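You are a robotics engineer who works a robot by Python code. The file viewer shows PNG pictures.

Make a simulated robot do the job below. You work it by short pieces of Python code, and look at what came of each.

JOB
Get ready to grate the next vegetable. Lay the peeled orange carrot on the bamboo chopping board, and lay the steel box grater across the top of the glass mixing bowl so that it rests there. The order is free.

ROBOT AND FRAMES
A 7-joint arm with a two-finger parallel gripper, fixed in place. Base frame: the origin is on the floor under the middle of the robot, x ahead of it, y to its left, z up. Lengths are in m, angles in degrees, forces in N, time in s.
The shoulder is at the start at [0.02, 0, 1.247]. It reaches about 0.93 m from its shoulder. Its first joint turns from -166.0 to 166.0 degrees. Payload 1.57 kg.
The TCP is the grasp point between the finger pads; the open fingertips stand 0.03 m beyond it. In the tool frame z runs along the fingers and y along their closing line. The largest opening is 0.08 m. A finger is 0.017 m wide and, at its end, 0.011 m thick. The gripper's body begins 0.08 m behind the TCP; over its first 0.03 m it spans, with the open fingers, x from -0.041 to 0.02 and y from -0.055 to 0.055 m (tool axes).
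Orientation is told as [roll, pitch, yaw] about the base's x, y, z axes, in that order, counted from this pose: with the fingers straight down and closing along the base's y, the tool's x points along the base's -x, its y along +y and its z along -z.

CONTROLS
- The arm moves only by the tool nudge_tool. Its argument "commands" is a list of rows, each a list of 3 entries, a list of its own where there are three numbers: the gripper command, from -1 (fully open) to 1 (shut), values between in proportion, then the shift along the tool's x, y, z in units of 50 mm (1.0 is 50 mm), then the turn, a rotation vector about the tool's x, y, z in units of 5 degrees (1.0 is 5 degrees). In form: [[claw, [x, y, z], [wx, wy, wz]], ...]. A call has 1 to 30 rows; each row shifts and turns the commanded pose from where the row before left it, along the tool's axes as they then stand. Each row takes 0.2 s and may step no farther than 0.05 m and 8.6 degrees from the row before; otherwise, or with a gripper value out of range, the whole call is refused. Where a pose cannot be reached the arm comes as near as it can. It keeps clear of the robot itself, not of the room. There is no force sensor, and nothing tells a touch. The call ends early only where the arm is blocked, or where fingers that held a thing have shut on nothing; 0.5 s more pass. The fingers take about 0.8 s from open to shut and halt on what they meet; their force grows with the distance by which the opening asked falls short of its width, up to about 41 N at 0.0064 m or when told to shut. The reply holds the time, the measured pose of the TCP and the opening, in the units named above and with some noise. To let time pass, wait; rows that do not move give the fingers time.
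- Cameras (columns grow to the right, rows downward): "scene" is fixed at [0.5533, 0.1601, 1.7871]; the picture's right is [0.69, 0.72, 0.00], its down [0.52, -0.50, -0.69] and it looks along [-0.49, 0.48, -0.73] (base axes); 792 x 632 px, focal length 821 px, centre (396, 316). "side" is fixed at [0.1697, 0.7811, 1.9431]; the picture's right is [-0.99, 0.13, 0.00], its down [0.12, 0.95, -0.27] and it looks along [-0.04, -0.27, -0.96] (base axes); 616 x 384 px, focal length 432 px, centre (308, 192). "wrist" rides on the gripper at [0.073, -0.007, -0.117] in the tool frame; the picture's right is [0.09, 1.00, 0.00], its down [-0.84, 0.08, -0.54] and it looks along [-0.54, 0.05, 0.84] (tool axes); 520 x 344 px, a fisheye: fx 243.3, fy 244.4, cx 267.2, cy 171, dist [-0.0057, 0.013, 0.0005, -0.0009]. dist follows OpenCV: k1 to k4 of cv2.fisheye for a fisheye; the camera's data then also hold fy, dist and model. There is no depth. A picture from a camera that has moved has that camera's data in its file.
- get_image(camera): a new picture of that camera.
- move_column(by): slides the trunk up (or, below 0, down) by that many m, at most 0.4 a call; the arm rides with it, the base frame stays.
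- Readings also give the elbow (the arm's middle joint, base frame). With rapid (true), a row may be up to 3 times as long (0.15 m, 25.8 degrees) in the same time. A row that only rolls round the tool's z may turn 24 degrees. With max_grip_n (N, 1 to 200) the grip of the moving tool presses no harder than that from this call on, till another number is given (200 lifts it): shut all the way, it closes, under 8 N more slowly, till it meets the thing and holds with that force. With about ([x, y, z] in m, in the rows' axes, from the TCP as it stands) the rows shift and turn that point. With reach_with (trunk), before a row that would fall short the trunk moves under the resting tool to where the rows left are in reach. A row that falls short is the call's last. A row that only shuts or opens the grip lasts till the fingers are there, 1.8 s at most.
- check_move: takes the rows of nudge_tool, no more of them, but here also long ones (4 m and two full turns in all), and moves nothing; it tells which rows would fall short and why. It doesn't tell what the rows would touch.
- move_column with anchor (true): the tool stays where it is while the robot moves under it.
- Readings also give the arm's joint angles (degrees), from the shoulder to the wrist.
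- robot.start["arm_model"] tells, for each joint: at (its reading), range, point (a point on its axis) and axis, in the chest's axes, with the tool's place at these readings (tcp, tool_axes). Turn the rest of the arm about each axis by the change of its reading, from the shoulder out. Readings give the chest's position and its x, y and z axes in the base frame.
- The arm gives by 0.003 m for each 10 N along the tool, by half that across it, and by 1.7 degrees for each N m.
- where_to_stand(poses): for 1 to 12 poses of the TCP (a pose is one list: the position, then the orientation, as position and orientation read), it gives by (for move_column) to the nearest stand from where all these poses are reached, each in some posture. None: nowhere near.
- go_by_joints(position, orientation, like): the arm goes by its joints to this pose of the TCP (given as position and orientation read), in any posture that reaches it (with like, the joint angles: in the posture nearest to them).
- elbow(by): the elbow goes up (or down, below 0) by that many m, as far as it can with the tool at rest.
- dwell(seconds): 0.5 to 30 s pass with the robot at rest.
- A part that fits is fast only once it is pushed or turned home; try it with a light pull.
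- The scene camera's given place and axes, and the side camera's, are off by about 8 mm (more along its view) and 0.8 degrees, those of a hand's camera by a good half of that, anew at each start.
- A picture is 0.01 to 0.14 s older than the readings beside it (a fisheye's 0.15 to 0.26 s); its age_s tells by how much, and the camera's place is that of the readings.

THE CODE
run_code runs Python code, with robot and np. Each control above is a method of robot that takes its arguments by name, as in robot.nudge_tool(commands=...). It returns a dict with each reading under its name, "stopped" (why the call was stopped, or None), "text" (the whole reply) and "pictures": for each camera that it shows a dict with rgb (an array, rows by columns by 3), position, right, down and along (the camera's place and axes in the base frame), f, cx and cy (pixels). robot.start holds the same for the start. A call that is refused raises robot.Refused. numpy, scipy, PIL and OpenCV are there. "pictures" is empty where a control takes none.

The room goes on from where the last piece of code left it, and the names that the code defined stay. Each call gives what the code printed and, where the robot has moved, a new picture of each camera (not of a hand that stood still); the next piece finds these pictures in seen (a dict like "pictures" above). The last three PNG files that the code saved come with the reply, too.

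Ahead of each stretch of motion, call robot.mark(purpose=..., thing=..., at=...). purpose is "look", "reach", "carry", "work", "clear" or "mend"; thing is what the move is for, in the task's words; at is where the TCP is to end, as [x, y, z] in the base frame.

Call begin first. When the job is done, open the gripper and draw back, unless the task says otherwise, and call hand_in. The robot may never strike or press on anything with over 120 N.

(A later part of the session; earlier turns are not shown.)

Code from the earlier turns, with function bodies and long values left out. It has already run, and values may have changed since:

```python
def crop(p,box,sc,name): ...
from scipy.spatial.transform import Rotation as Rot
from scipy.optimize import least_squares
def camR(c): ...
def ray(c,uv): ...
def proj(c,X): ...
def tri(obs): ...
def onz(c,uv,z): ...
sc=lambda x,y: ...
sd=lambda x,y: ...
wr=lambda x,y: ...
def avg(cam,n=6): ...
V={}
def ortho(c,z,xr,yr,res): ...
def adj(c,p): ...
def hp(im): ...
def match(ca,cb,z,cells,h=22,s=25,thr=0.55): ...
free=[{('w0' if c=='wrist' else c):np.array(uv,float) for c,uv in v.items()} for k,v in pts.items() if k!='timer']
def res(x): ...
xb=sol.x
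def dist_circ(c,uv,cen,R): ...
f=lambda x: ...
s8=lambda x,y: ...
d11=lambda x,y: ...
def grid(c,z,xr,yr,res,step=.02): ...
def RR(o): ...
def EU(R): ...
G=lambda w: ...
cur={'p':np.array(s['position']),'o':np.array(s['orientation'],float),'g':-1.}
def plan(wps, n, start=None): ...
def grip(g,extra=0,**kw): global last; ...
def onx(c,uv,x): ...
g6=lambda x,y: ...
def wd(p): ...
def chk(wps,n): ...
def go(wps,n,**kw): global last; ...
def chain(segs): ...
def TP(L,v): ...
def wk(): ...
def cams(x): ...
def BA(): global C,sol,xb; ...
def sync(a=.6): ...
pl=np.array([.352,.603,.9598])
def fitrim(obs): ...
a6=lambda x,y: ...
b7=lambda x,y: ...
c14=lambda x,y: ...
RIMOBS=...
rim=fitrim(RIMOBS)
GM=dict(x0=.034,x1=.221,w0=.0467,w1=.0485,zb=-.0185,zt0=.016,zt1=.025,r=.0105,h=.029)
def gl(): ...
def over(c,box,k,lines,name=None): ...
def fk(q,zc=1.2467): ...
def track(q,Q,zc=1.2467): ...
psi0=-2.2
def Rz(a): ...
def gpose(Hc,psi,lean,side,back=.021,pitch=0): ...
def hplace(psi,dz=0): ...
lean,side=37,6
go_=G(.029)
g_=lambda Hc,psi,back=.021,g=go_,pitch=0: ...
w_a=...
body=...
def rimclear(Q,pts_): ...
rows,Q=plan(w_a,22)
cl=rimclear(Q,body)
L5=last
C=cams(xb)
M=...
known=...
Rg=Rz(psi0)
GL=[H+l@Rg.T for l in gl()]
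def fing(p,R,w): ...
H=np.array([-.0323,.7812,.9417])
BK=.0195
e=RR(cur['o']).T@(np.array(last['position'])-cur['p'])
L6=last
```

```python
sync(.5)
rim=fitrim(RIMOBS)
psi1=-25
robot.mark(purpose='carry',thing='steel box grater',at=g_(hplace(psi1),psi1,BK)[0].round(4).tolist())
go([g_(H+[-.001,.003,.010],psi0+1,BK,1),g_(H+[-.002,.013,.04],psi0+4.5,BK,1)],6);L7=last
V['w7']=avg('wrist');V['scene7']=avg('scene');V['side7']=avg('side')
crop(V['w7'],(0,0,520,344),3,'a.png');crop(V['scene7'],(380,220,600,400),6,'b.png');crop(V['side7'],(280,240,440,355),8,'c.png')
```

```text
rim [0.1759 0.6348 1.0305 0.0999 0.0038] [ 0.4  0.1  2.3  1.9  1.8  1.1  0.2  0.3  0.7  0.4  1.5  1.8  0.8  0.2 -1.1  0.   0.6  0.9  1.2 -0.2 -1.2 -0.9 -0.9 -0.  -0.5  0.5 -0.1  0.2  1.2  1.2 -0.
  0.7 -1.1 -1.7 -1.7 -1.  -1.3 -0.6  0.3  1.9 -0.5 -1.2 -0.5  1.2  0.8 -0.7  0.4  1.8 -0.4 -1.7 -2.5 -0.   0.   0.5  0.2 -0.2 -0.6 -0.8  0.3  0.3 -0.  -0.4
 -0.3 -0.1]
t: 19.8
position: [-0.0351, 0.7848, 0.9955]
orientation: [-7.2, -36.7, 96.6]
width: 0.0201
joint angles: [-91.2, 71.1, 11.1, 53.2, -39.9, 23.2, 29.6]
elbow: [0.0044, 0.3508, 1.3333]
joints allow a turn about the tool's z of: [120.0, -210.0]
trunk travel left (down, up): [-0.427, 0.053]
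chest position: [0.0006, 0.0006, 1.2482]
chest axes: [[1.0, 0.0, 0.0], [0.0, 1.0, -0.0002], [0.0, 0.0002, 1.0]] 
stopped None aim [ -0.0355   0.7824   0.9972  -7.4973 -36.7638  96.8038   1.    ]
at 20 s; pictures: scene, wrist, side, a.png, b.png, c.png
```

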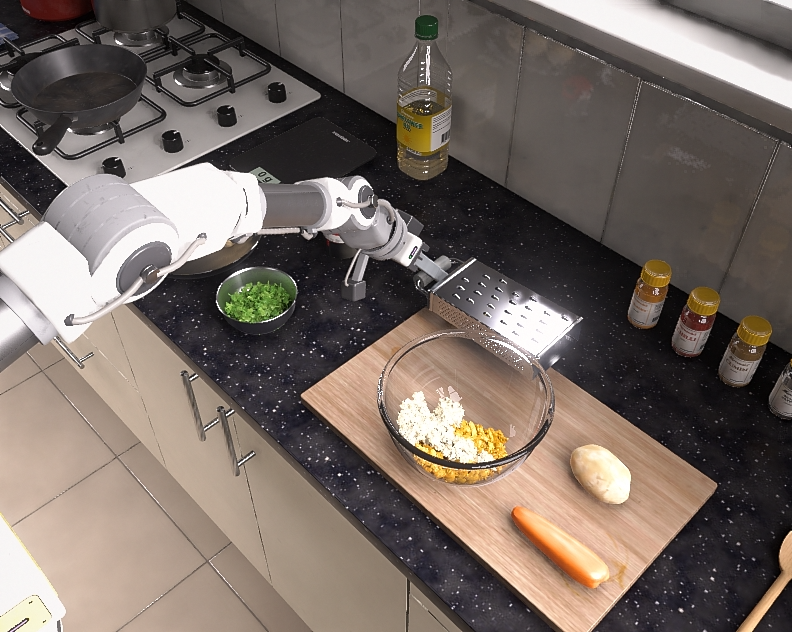

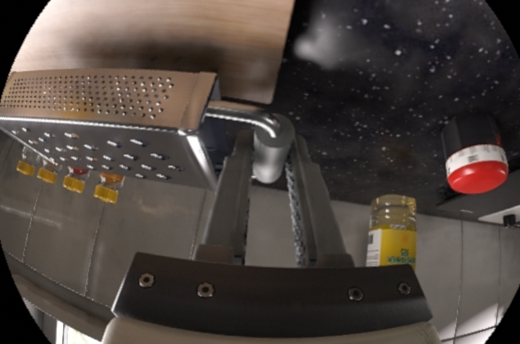

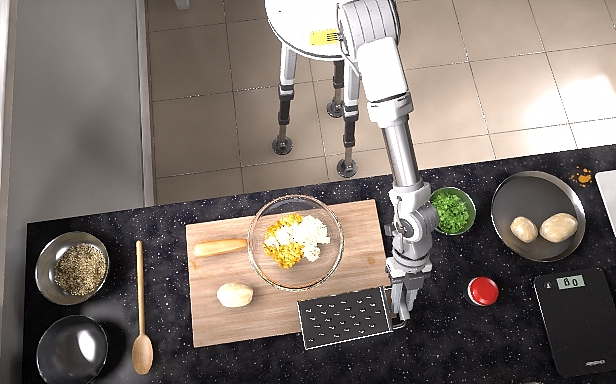

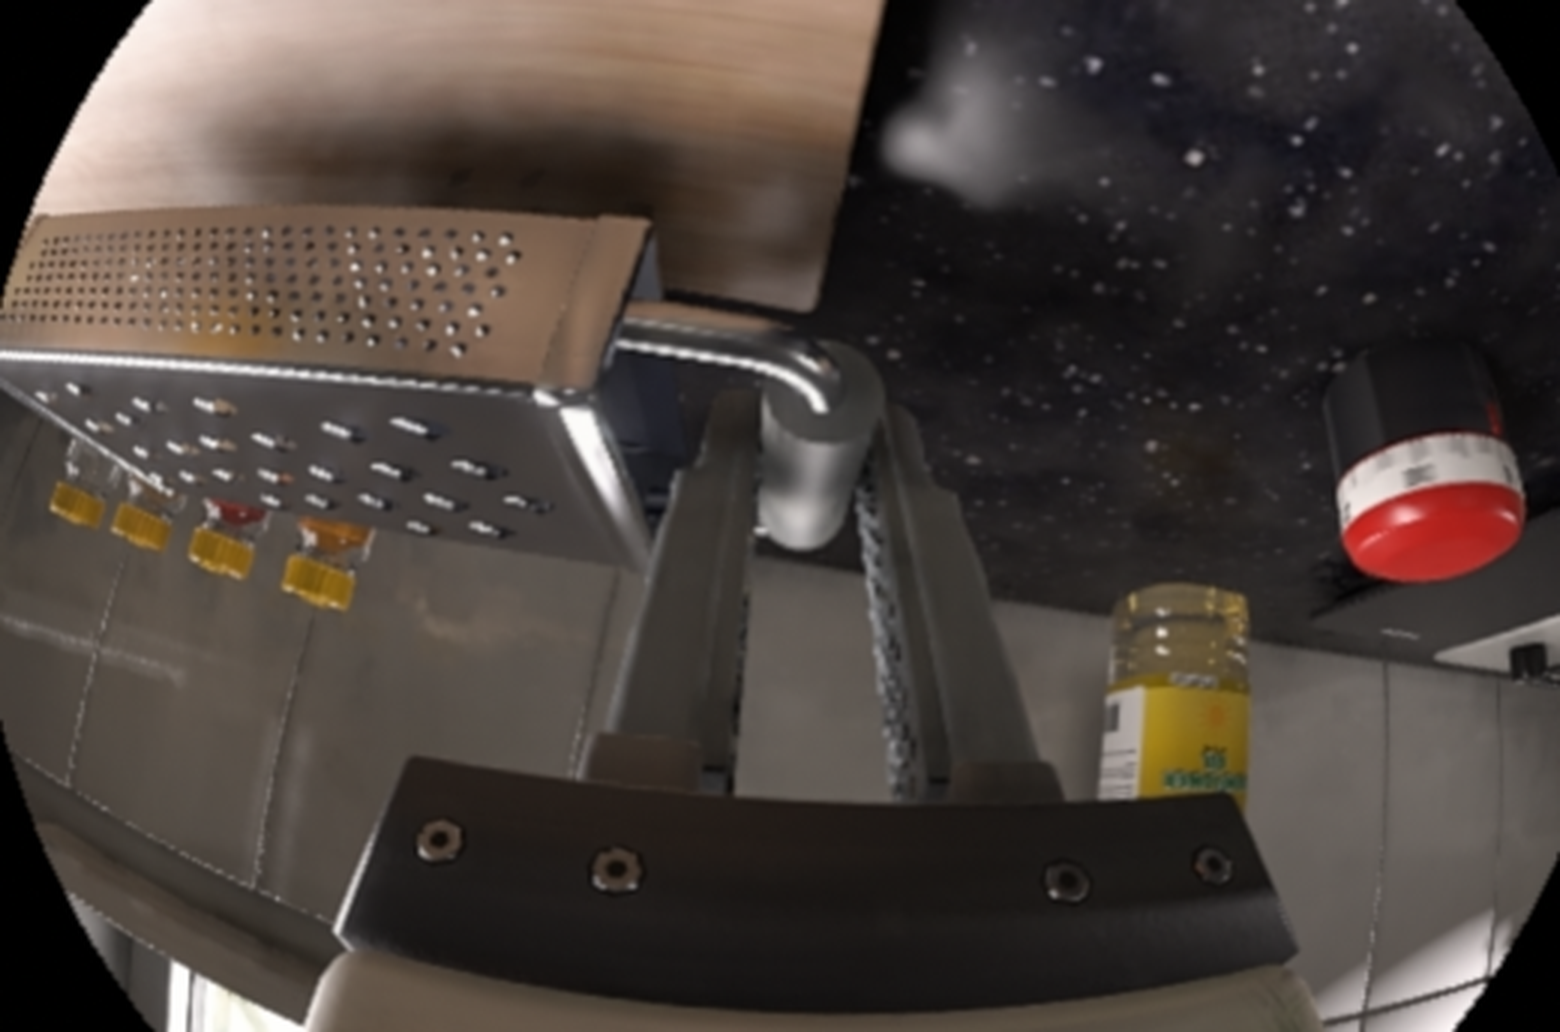

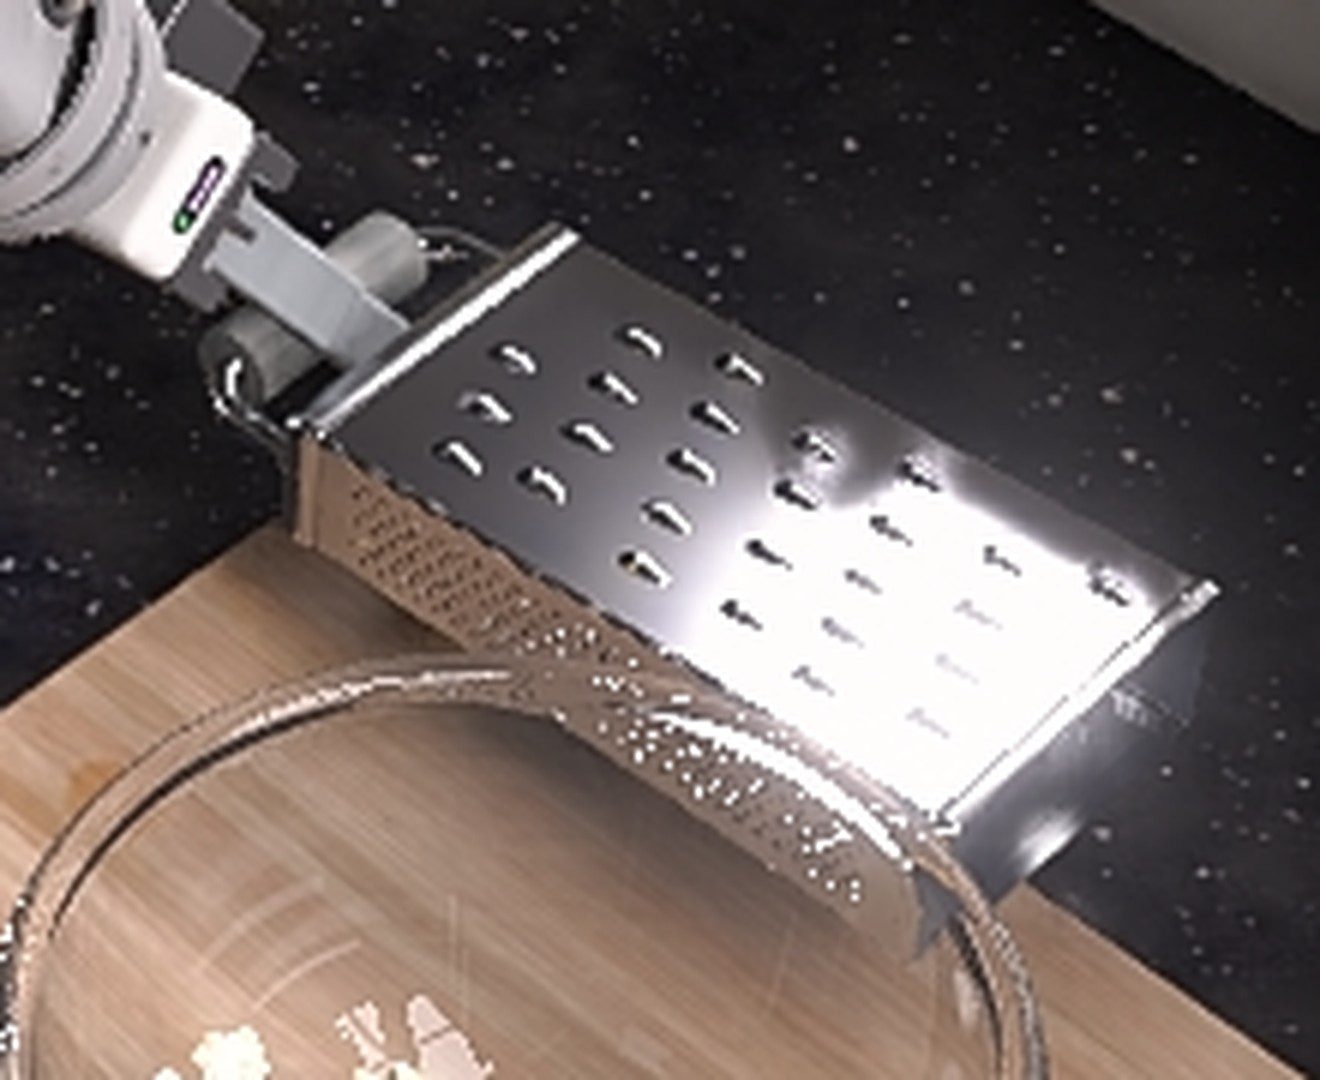

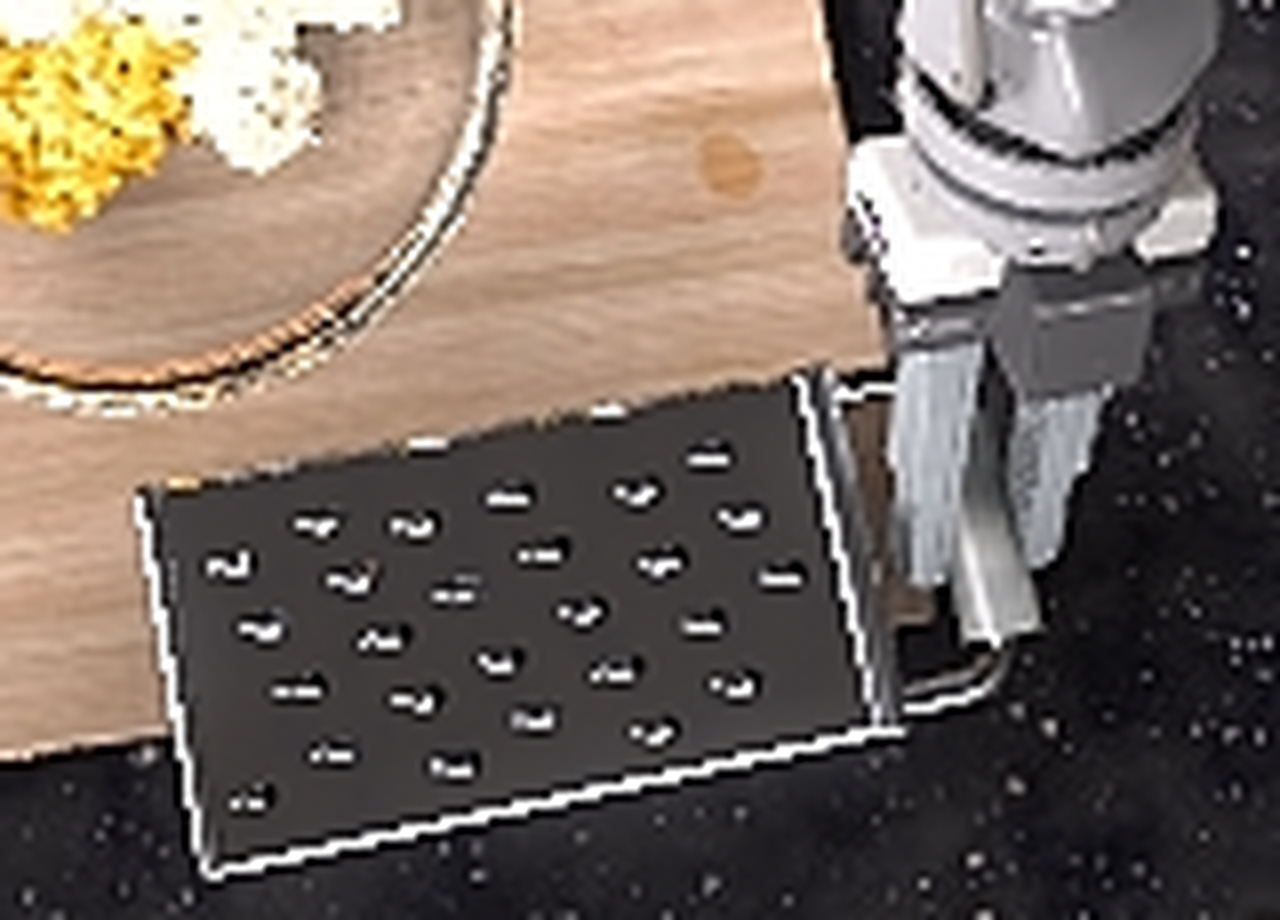

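```python
sync(.5)
R6=RR(L6['orientation']);Hn=H+[-.0005,0,0]
tH=R6.T@(Hn-np.array(L6['position']));tR=R6.T@Rz(psi0);print(tH)
def tool_for(Hc,psi,g=1,Rx=np.eye(3)):
    R=Rz(psi)@Rx@tR.T;return np.array(Hc)-R@tH,EU(R),g
def hplace(psi,dz=0): return np.r_[rim[:2]-.1275*np.array([np.cos(np.radians(psi)),np.sin(np.radians(psi))]),rim[2]+.0038+.018+dz]
w_c=[tool_for(H+[.002,.014,.112],psi0+4.5),tool_for(H+[.025,-.008,.143],psi0-1),tool_for(hplace(psi1,.032)+[-.012,.012,0],psi1+3),tool_for(hplace(psi1,.011),psi1)]
gp=np.vstack(gl())@tR.T+tH
rows,Q=plan(w_c,60);print(rimclear(Q,gp).round(3),rimclear(Q,body).min())
go(w_c,14);L8=last
V['w8']=avg('wrist');V['scene8']=avg('scene');V['side8']=avg('side');C=cams(xb)
def gl_at(L): R=RR(L['orientation']);return [(l@tR.T+tH)@R.T+np.array(L['position']) for l in gl()]
tt=np.linspace(0,2*np.pi,100);crest=[np.c_[rim[0]+rim[3]*np.cos(tt),rim[1]+rim[3]*np.sin(tt),0*tt+rim[2]+.0038]]
def show(i,L):
    ls=[(gl_at(L),(0,255,0)),(crest,(255,0,0))]
    over(C['w%d'%i],(0,0,330,220),4.5,ls,'a.png');over(C['scene%d'%i],(360,290,580,490),6,ls,'b.png');over(C['side%d'%i],(235,180,385,305),9,ls,'c.png')
show(8,L8)
```

```text
[-0.00169727 -0.0009481   0.01859678]
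[0.028 0.028 0.028 0.027 0.025 0.024 0.022 0.02  0.019 0.018 0.018 0.018 0.019 0.019 0.019 0.019 0.018 0.018 0.017 0.017 0.017 0.017 0.018 0.019 0.022 0.025
 0.029 0.031 0.032 0.032 0.032 0.032 0.032 0.032 0.032 0.032 0.032 0.032 0.032 0.032 0.032 0.032 0.032 0.032 0.032 0.031 0.031 0.031 0.031 0.031 0.03  0.028
 0.025 0.022 0.019 0.016 0.014 0.012 0.011 0.011 0.01 ] 0.023297180205915397
t: 23.0
position: [0.0513, 0.6791, 1.0765]
orientation: [-7.9, -37.0, 69.8]
width: 0.0201
joint angles: [-100.9, 49.0, -10.0, 84.3, -43.5, 22.8, 66.3]
elbow: [-0.0286, 0.2883, 1.4584]
joints allow a turn about the tool's z of: [0.0, -250.0]
trunk travel left (down, up): [-0.427, 0.053]
chest position: [0.0007, 0.0006, 1.248]
chest axes: [[1.0, 0.0, -0.0001], [0.0, 1.0, -0.0002], [0.0001, 0.0002, 1.0]] 
stopped None aim [  0.0528   0.6783   1.0769  -7.6    -37.      69.5      1.    ]
at 23 s; pictures: scene, wrist, side, a.png, b.png, c.png
```

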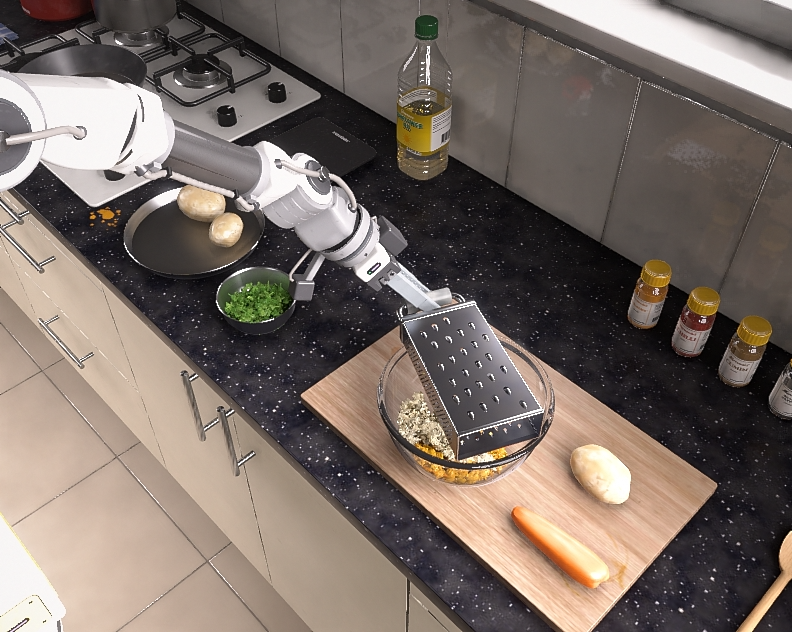

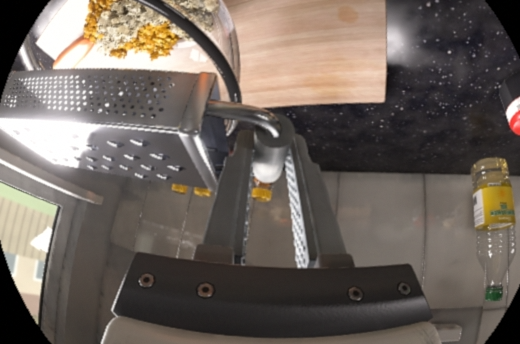

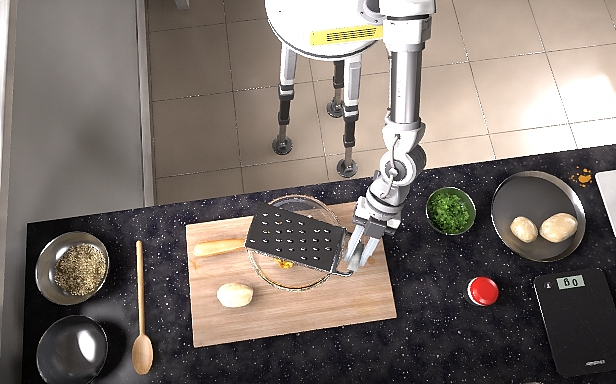

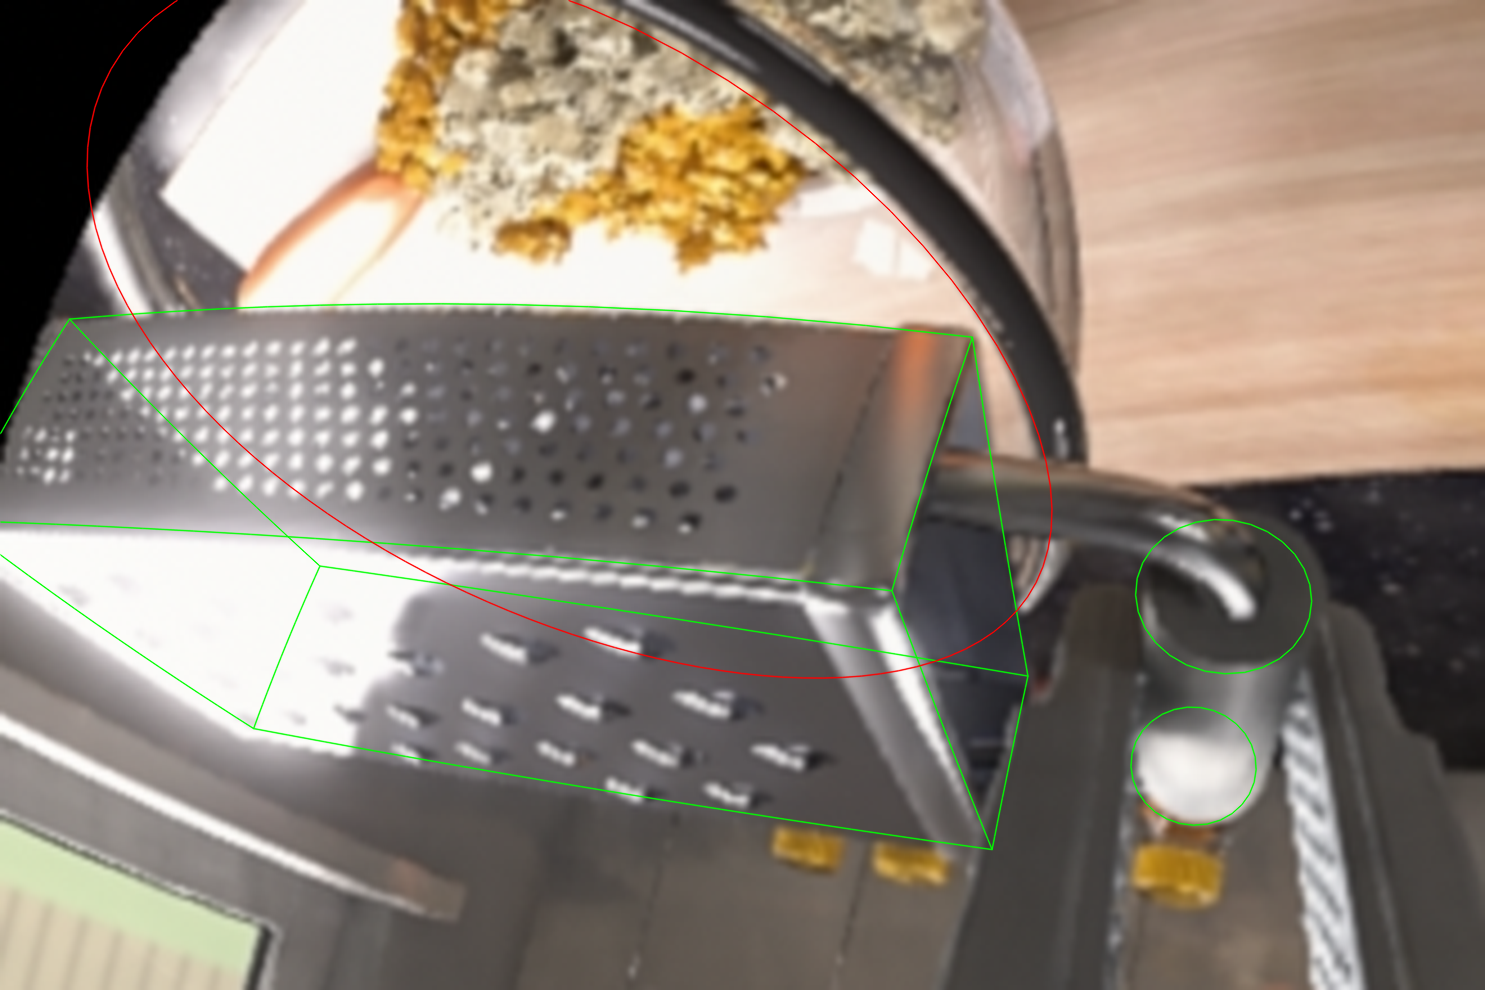

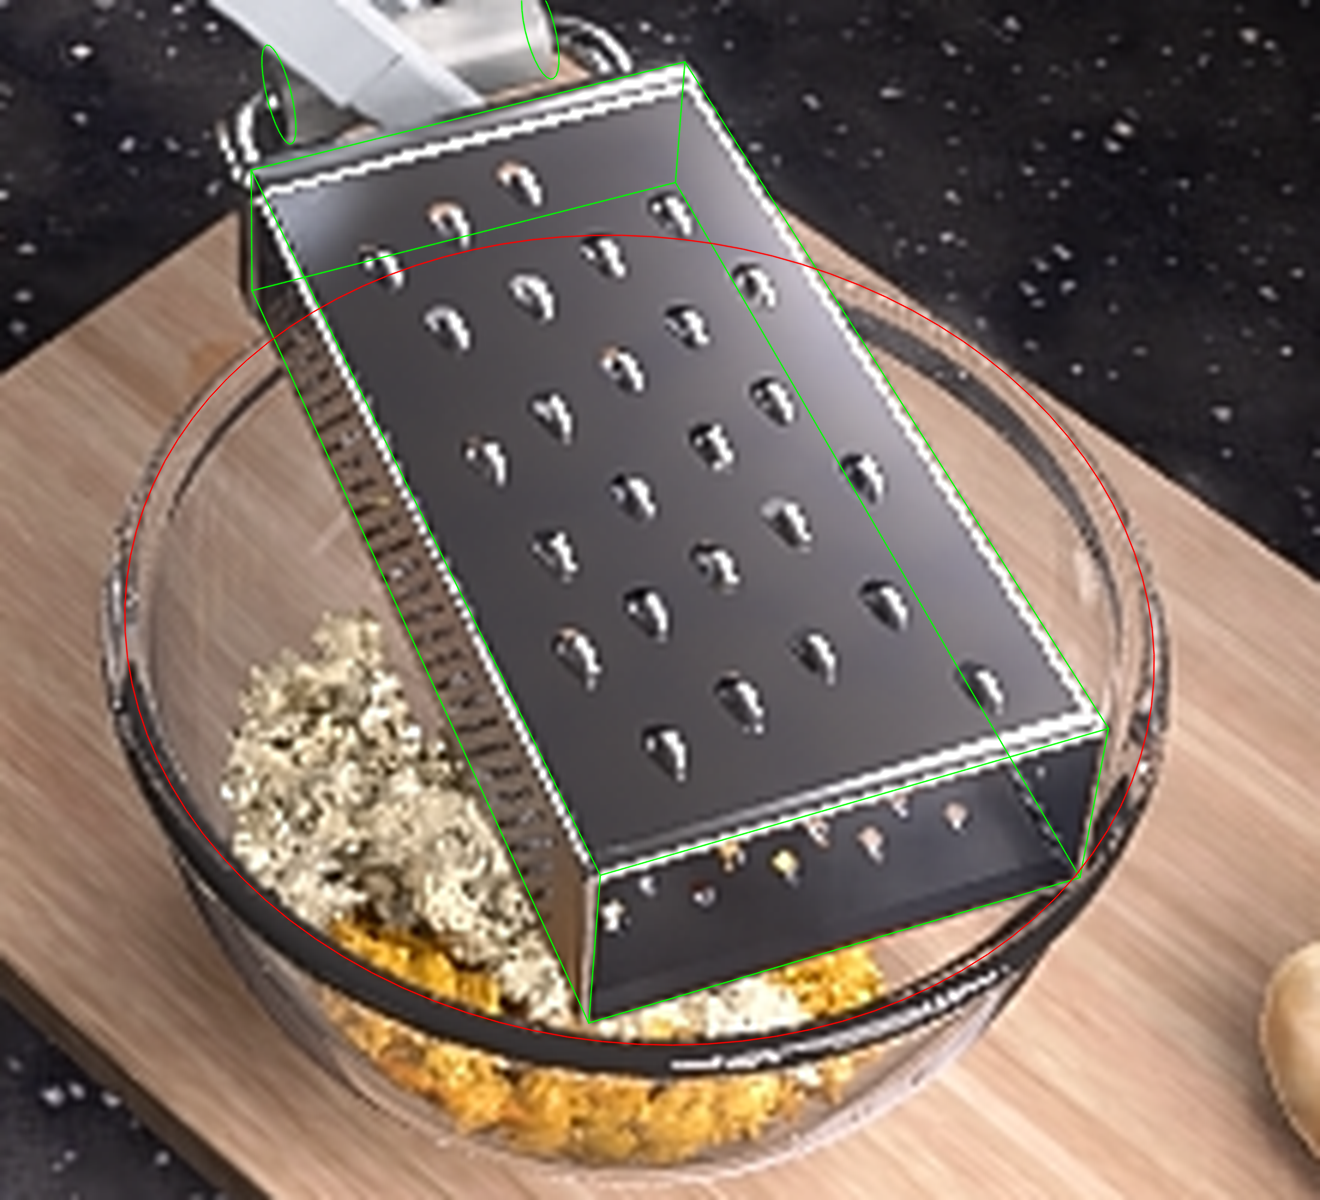

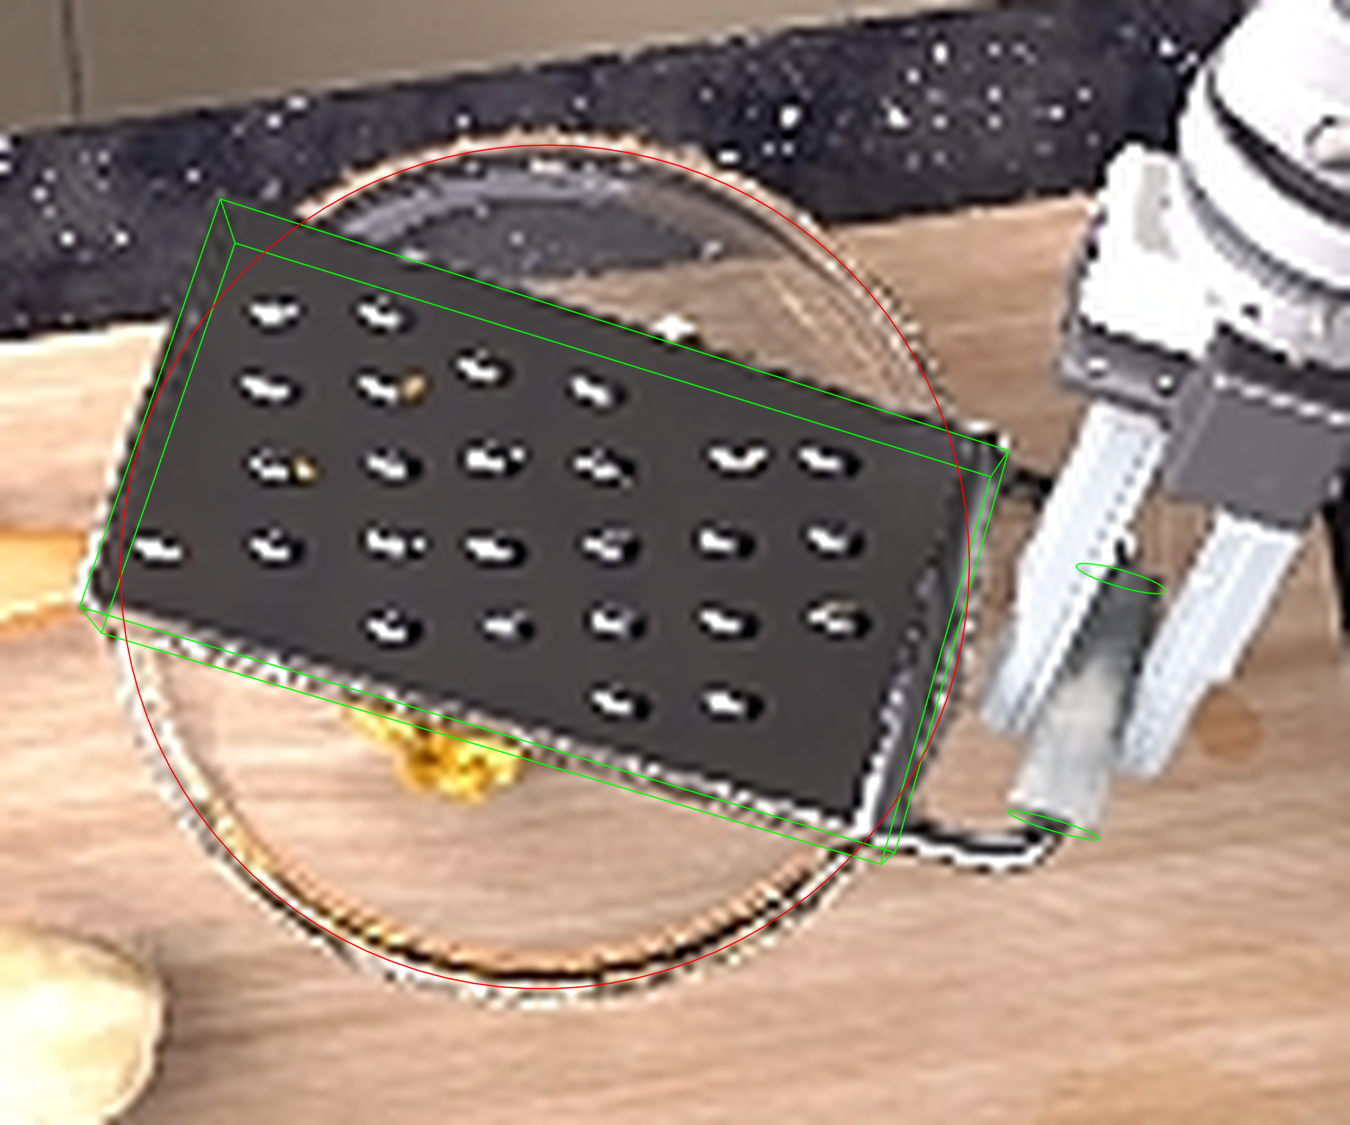

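```python
M+=[('scene','w8',match(C['scene'],C['w8'],xb[18],[(u,v) for u in range(430,540,30) for v in range(150,430,30)]+[(u,v) for u in range(560,720,40) for v in (150,200)],h=16,s=9))];print(len(M[-1][2]))
M+=[('scene','w7',match(C['scene'],C['w7'],xb[18],[(u,v) for u in range(440,540,30) for v in range(150,380,30)],h=16,s=9))];print(len(M[-1][2]))
BA();rim=fitrim(RIMOBS)
r8o=[np.array(p)/4.5 for p in [(745,5),(830,68),(920,150),(1000,245),(1060,350),(1087,440),(1058,580),(88,235),(112,300)]]
r8i=[np.array(p)/4.5 for p in [(620,3),(720,58),(820,130),(910,218),(975,300),(1018,390)]]
print('rim resid w8 mm',[round(1000*(dist_circ(C['w8'],u,rim[:3],rim[3])-rim[4]),1) for u in r8o],[round(1000*(dist_circ(C['w8'],u,rim[:3],rim[3])+rim[4]),1) for u in r8i])
e6=lambda x,y:np.array([360+x/6,290+y/6]);f9=lambda x,y:np.array([235+x/9,180+y/9])
g=GM
cor={'G1':[g['x0']-.001,-g['w0'],g['zt0']],'G2':[g['x0']-.001,g['w0'],g['zt0']],'G3':[g['x1']-.001,-g['w1'],g['zt1']],'G4':[g['x1']-.001,g['w1'],g['zt1']],'B1':[g['x0'],-g['w0'],g['zb']],'B2':[g['x0'],g['w0'],g['zb']],'B3':[g['x1'],-g['w1'],g['zb']],'B4':[g['x1'],g['w1'],g['zb']]}
ob=[('scene8','G1',e6(246,170)),('scene8','G2',e6(686,60)),('scene8','G3',e6(594,872)),('scene8','G4',e6(1106,722)),('scene8','B3',e6(588,1025)),('scene8','B4',e6(1081,876)),('scene8','B1',e6(244,292)),
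('side8','G3',f9(220,198)),('side8','G4',f9(80,604)),('side8','G1',f9(1010,444)),('side8','G2',f9(897,846)),
('w8','B1',np.array([978,330])/4.5),('w8','G1',np.array([894,594])/4.5),('w8','B3',np.array([62,319])/4.5),('w8','G4',np.array([254,734])/4.5)]
def fitg(ob,L):
    R=RR(L['orientation']);p0=np.array(L['position'])+R@tH;Rg0=R@tR
    f=lambda x:np.concatenate([proj(C[k],p0+x[:3]+Rot.from_rotvec(x[3:]).as_matrix()@Rg0@cor[n])[0]-uv for k,n,uv in ob])
    r=least_squares(f,np.zeros(6),x_scale=.002);print(r.x.round(4),r.fun.round(1))
    p=p0+r.x[:3];Rg_=Rot.from_rotvec(r.x[3:]).as_matrix()@Rg0
    print(p,Rot.from_matrix(Rg_).as_euler('xyz',degrees=True))
    for n in('B1','B2','B3','B4'):
        X=p+Rg_@cor[n];print(n,X.round(4),'radius',np.linalg.norm(X[:2]-rim[:2]).round(4),'above',(X[2]-rim[2]-rim[4]).round(4))
    return p,Rg_
p8,Rg8=fitg(ob,L8)
```

```text
42
21
[-0.0036 -0.0019  0.0001  0.0079  0.0019 -0.0002 -0.0021  0.0024 -0.0007  0.0003  0.0052  0.0093 -0.002   0.0002 -0.0008  0.0052 -0.0007 -0.0004  0.9082
 -0.001   0.0009  0.0007  0.0003  0.0004  0.0014  0.0008  0.0001 -0.0006  0.0011  0.003  -0.001   0.0013 -0.0005  0.0026 -0.0009 -0.0037  0.0017 -0.0007
 -0.0008 -0.0005  0.0047 -0.0018 -0.0029  0.0008  0.0049 -0.0012 -0.0005 -0.0007  0.0008  0.0003  0.0004 -0.0006 -0.0009  0.0017  0.0011  0.     -0.
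  0.     -0.      0.      0.     -0.0005 -0.001   0.0005  0.0027 -0.0009 -0.0007 -0.0008 -0.0002  0.0004 -0.0071  0.0014 -0.0011] z sd 0.0009 0.2503986357436361
scene [ 0.8 -0.2]; scene [0.5 1.5]; side [ 0.3 -1.5]; w0 [1.4 1.3]; w0 [-2.4  0.6]; scene [ 1.7 -2.7]; scene [1.4 0.1]; side [0.4 0.6]; w1 [1.2 1. ]; w1 [-1.9  0.7]; w5 [-1.4  0. ]; side [ 0.4 -0.3]; scene [-0.2 -0.9]; [-0.029   0.5405  0.9239] [[-1.2, 0.7], [-0.1, -0.0], [0.4, -0.1], [1.2, 0.9]]
[0.4301 0.8196 0.9261] [[0.7, -1.0], [0.1, -0.3], [0.0, -0.3], [-0.7, 0.3]]
[0.0013 0.733  0.9568] [[0.2, -0.5], [-0.1, -0.0], [-0.3, -0.2]]
[0.0052 0.8271 0.9576] [[-0.6, -0.2], [0.9, 0.8], [-1.1, 0.8]]
[0.1885 0.8214 0.9678] [[-0.2, 0.2], [0.2, 0.2], [-0.1, 0.2]]
[0.0049 0.6857 0.9242] [[-0.3, 1.0], [0.5, 0.2], [-0.1, 0.0], [0.3, 1.0], [0.3, -0.2]]
[-0.1072  0.1558  0.0174] [[-0.0, -0.1], [0.1, -0.0]]
[ 0.1805 -0.0021  0.0137] [[-0.0, -0.1], [0.1, -0.0]]
[-0.1081 -0.1787 -0.0305] [[-0.0, -0.3], [0.3, -0.0]]
[0.4307 0.5402 0.9245] [[-0.0, -0.2], [0.6, -0.1]]
[-0.0003  0.7328  0.9235] [[-0.1, -1.0], [-0.4, -0.2], [-0.5, 0.5], [-0.1, -0.1], [-0.2, -0.1]]
[-0.0335  0.752   0.9414] [[-0.4, 0.1], [-0.2, 0.3], [0.2, 0.5], [-0.6, -0.5], [0.2, 1.1]]
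rim [0.1755 0.6344 1.0303 0.0998 0.0037] [ 0.5  0.2  2.4  2.   1.8  1.1  0.2  0.3  0.6  0.3  1.5  1.8  0.8  0.3 -1.   0.1  0.6  1.   1.4  0.  -0.9 -0.6 -0.7  0.1 -0.4  0.4 -0.2  0.   1.   1.  -0.2
  0.6 -0.9 -1.5 -1.5 -0.9 -1.3 -0.6  0.2  1.8 -0.6 -1.4 -0.6  1.1  0.7 -0.7  0.4  1.7 -0.5 -1.8 -2.6  0.   0.1  0.5  0.2 -0.2 -0.6 -0.9  0.4  0.4 -0.  -0.4
 -0.3 -0.1]
rim resid w8 mm [np.float64(0.0), np.float64(-0.3), np.float64(-0.4), np.float64(-0.3), np.float64(-0.1), np.float64(0.2), np.float64(0.2), np.float64(0.9), np.float64(2.0)] [np.float64(1.4), np.float64(1.1), np.float64(1.0), np.float64(0.7), np.float64(0.7), np.float64(-0.1)]
[-0.0007 -0.0013  0.0011  0.0001 -0.0017  0.004 ] [ 0.1 -0.4 -0.9 -0.4  1.  -0.   0.3  0.1  0.1 -0.8 -0.2 -0.6  0.6 -0.5 -0.2 -0.2 -0.1  0.1 -0.1  0.2  0.   0.3 -0.4  0.2  0.3 -0.6 -0.4 -0.4 -1.  -1. ]
[0.05811859 0.6882311  1.06400403] [  0.06525699  -0.3257272  -24.65034282]
B1 [0.0696 0.6316 1.0456] radius 0.1059 above 0.0116
B2 [0.1086 0.7165 1.0458] radius 0.1059 above 0.0117
B3 [0.2389 0.552  1.0467] radius 0.104 above 0.0127
B4 [0.2793 0.6401 1.0468] radius 0.104 above 0.0128
at 23 s; pictures: none, as the robot has not moved
```

```python
sync(1.)
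ax=Rg8[:,0];d=ax*.0013+[0,0,-.0118]
robot.mark(purpose='carry',thing='steel box grater',at=(cur['p']+d).round(4).tolist())
go([(cur['p']+d,EU(Rot.from_rotvec(Rg8[:,1]*np.radians(.3)).as_matrix()@RR(cur['o'])),1)],4);L9=last
V['w9']=avg('wrist');V['scene9']=avg('scene');V['side9']=avg('side');xb=np.r_[xb,xb[-6:]];C=cams(xb)
crop(V['w9'],(0,0,330,220),4.5,'a.png');crop(V['scene9'],(360,290,580,490),6,'b.png');crop(V['side9'],(235,180,385,305),9,'c.png')
```

```text
t: 24.1
position: [0.0536, 0.6786, 1.0656]
orientation: [-7.5, -37.0, 69.7]
width: 0.0201
joint angles: [-101.1, 50.1, -10.7, 84.4, -43.8, 21.4, 67.2]
elbow: [-0.0302, 0.2944, 1.4515]
joints allow a turn about the tool's z of: [0.0, -250.0]
trunk travel left (down, up): [-0.427, 0.053]
chest position: [0.0006, 0.0005, 1.248]
chest axes: [[1.0, 0.0, 0.0001], [0.0, 1.0, -0.0001], [-0.0001, 0.0001, 1.0]] 
stopped None aim [  0.0525   0.6786   1.0647  -7.5254 -37.0227  69.5748   1.    ]
at 24 s; pictures: scene, wrist, side, a.png, b.png, c.png
```

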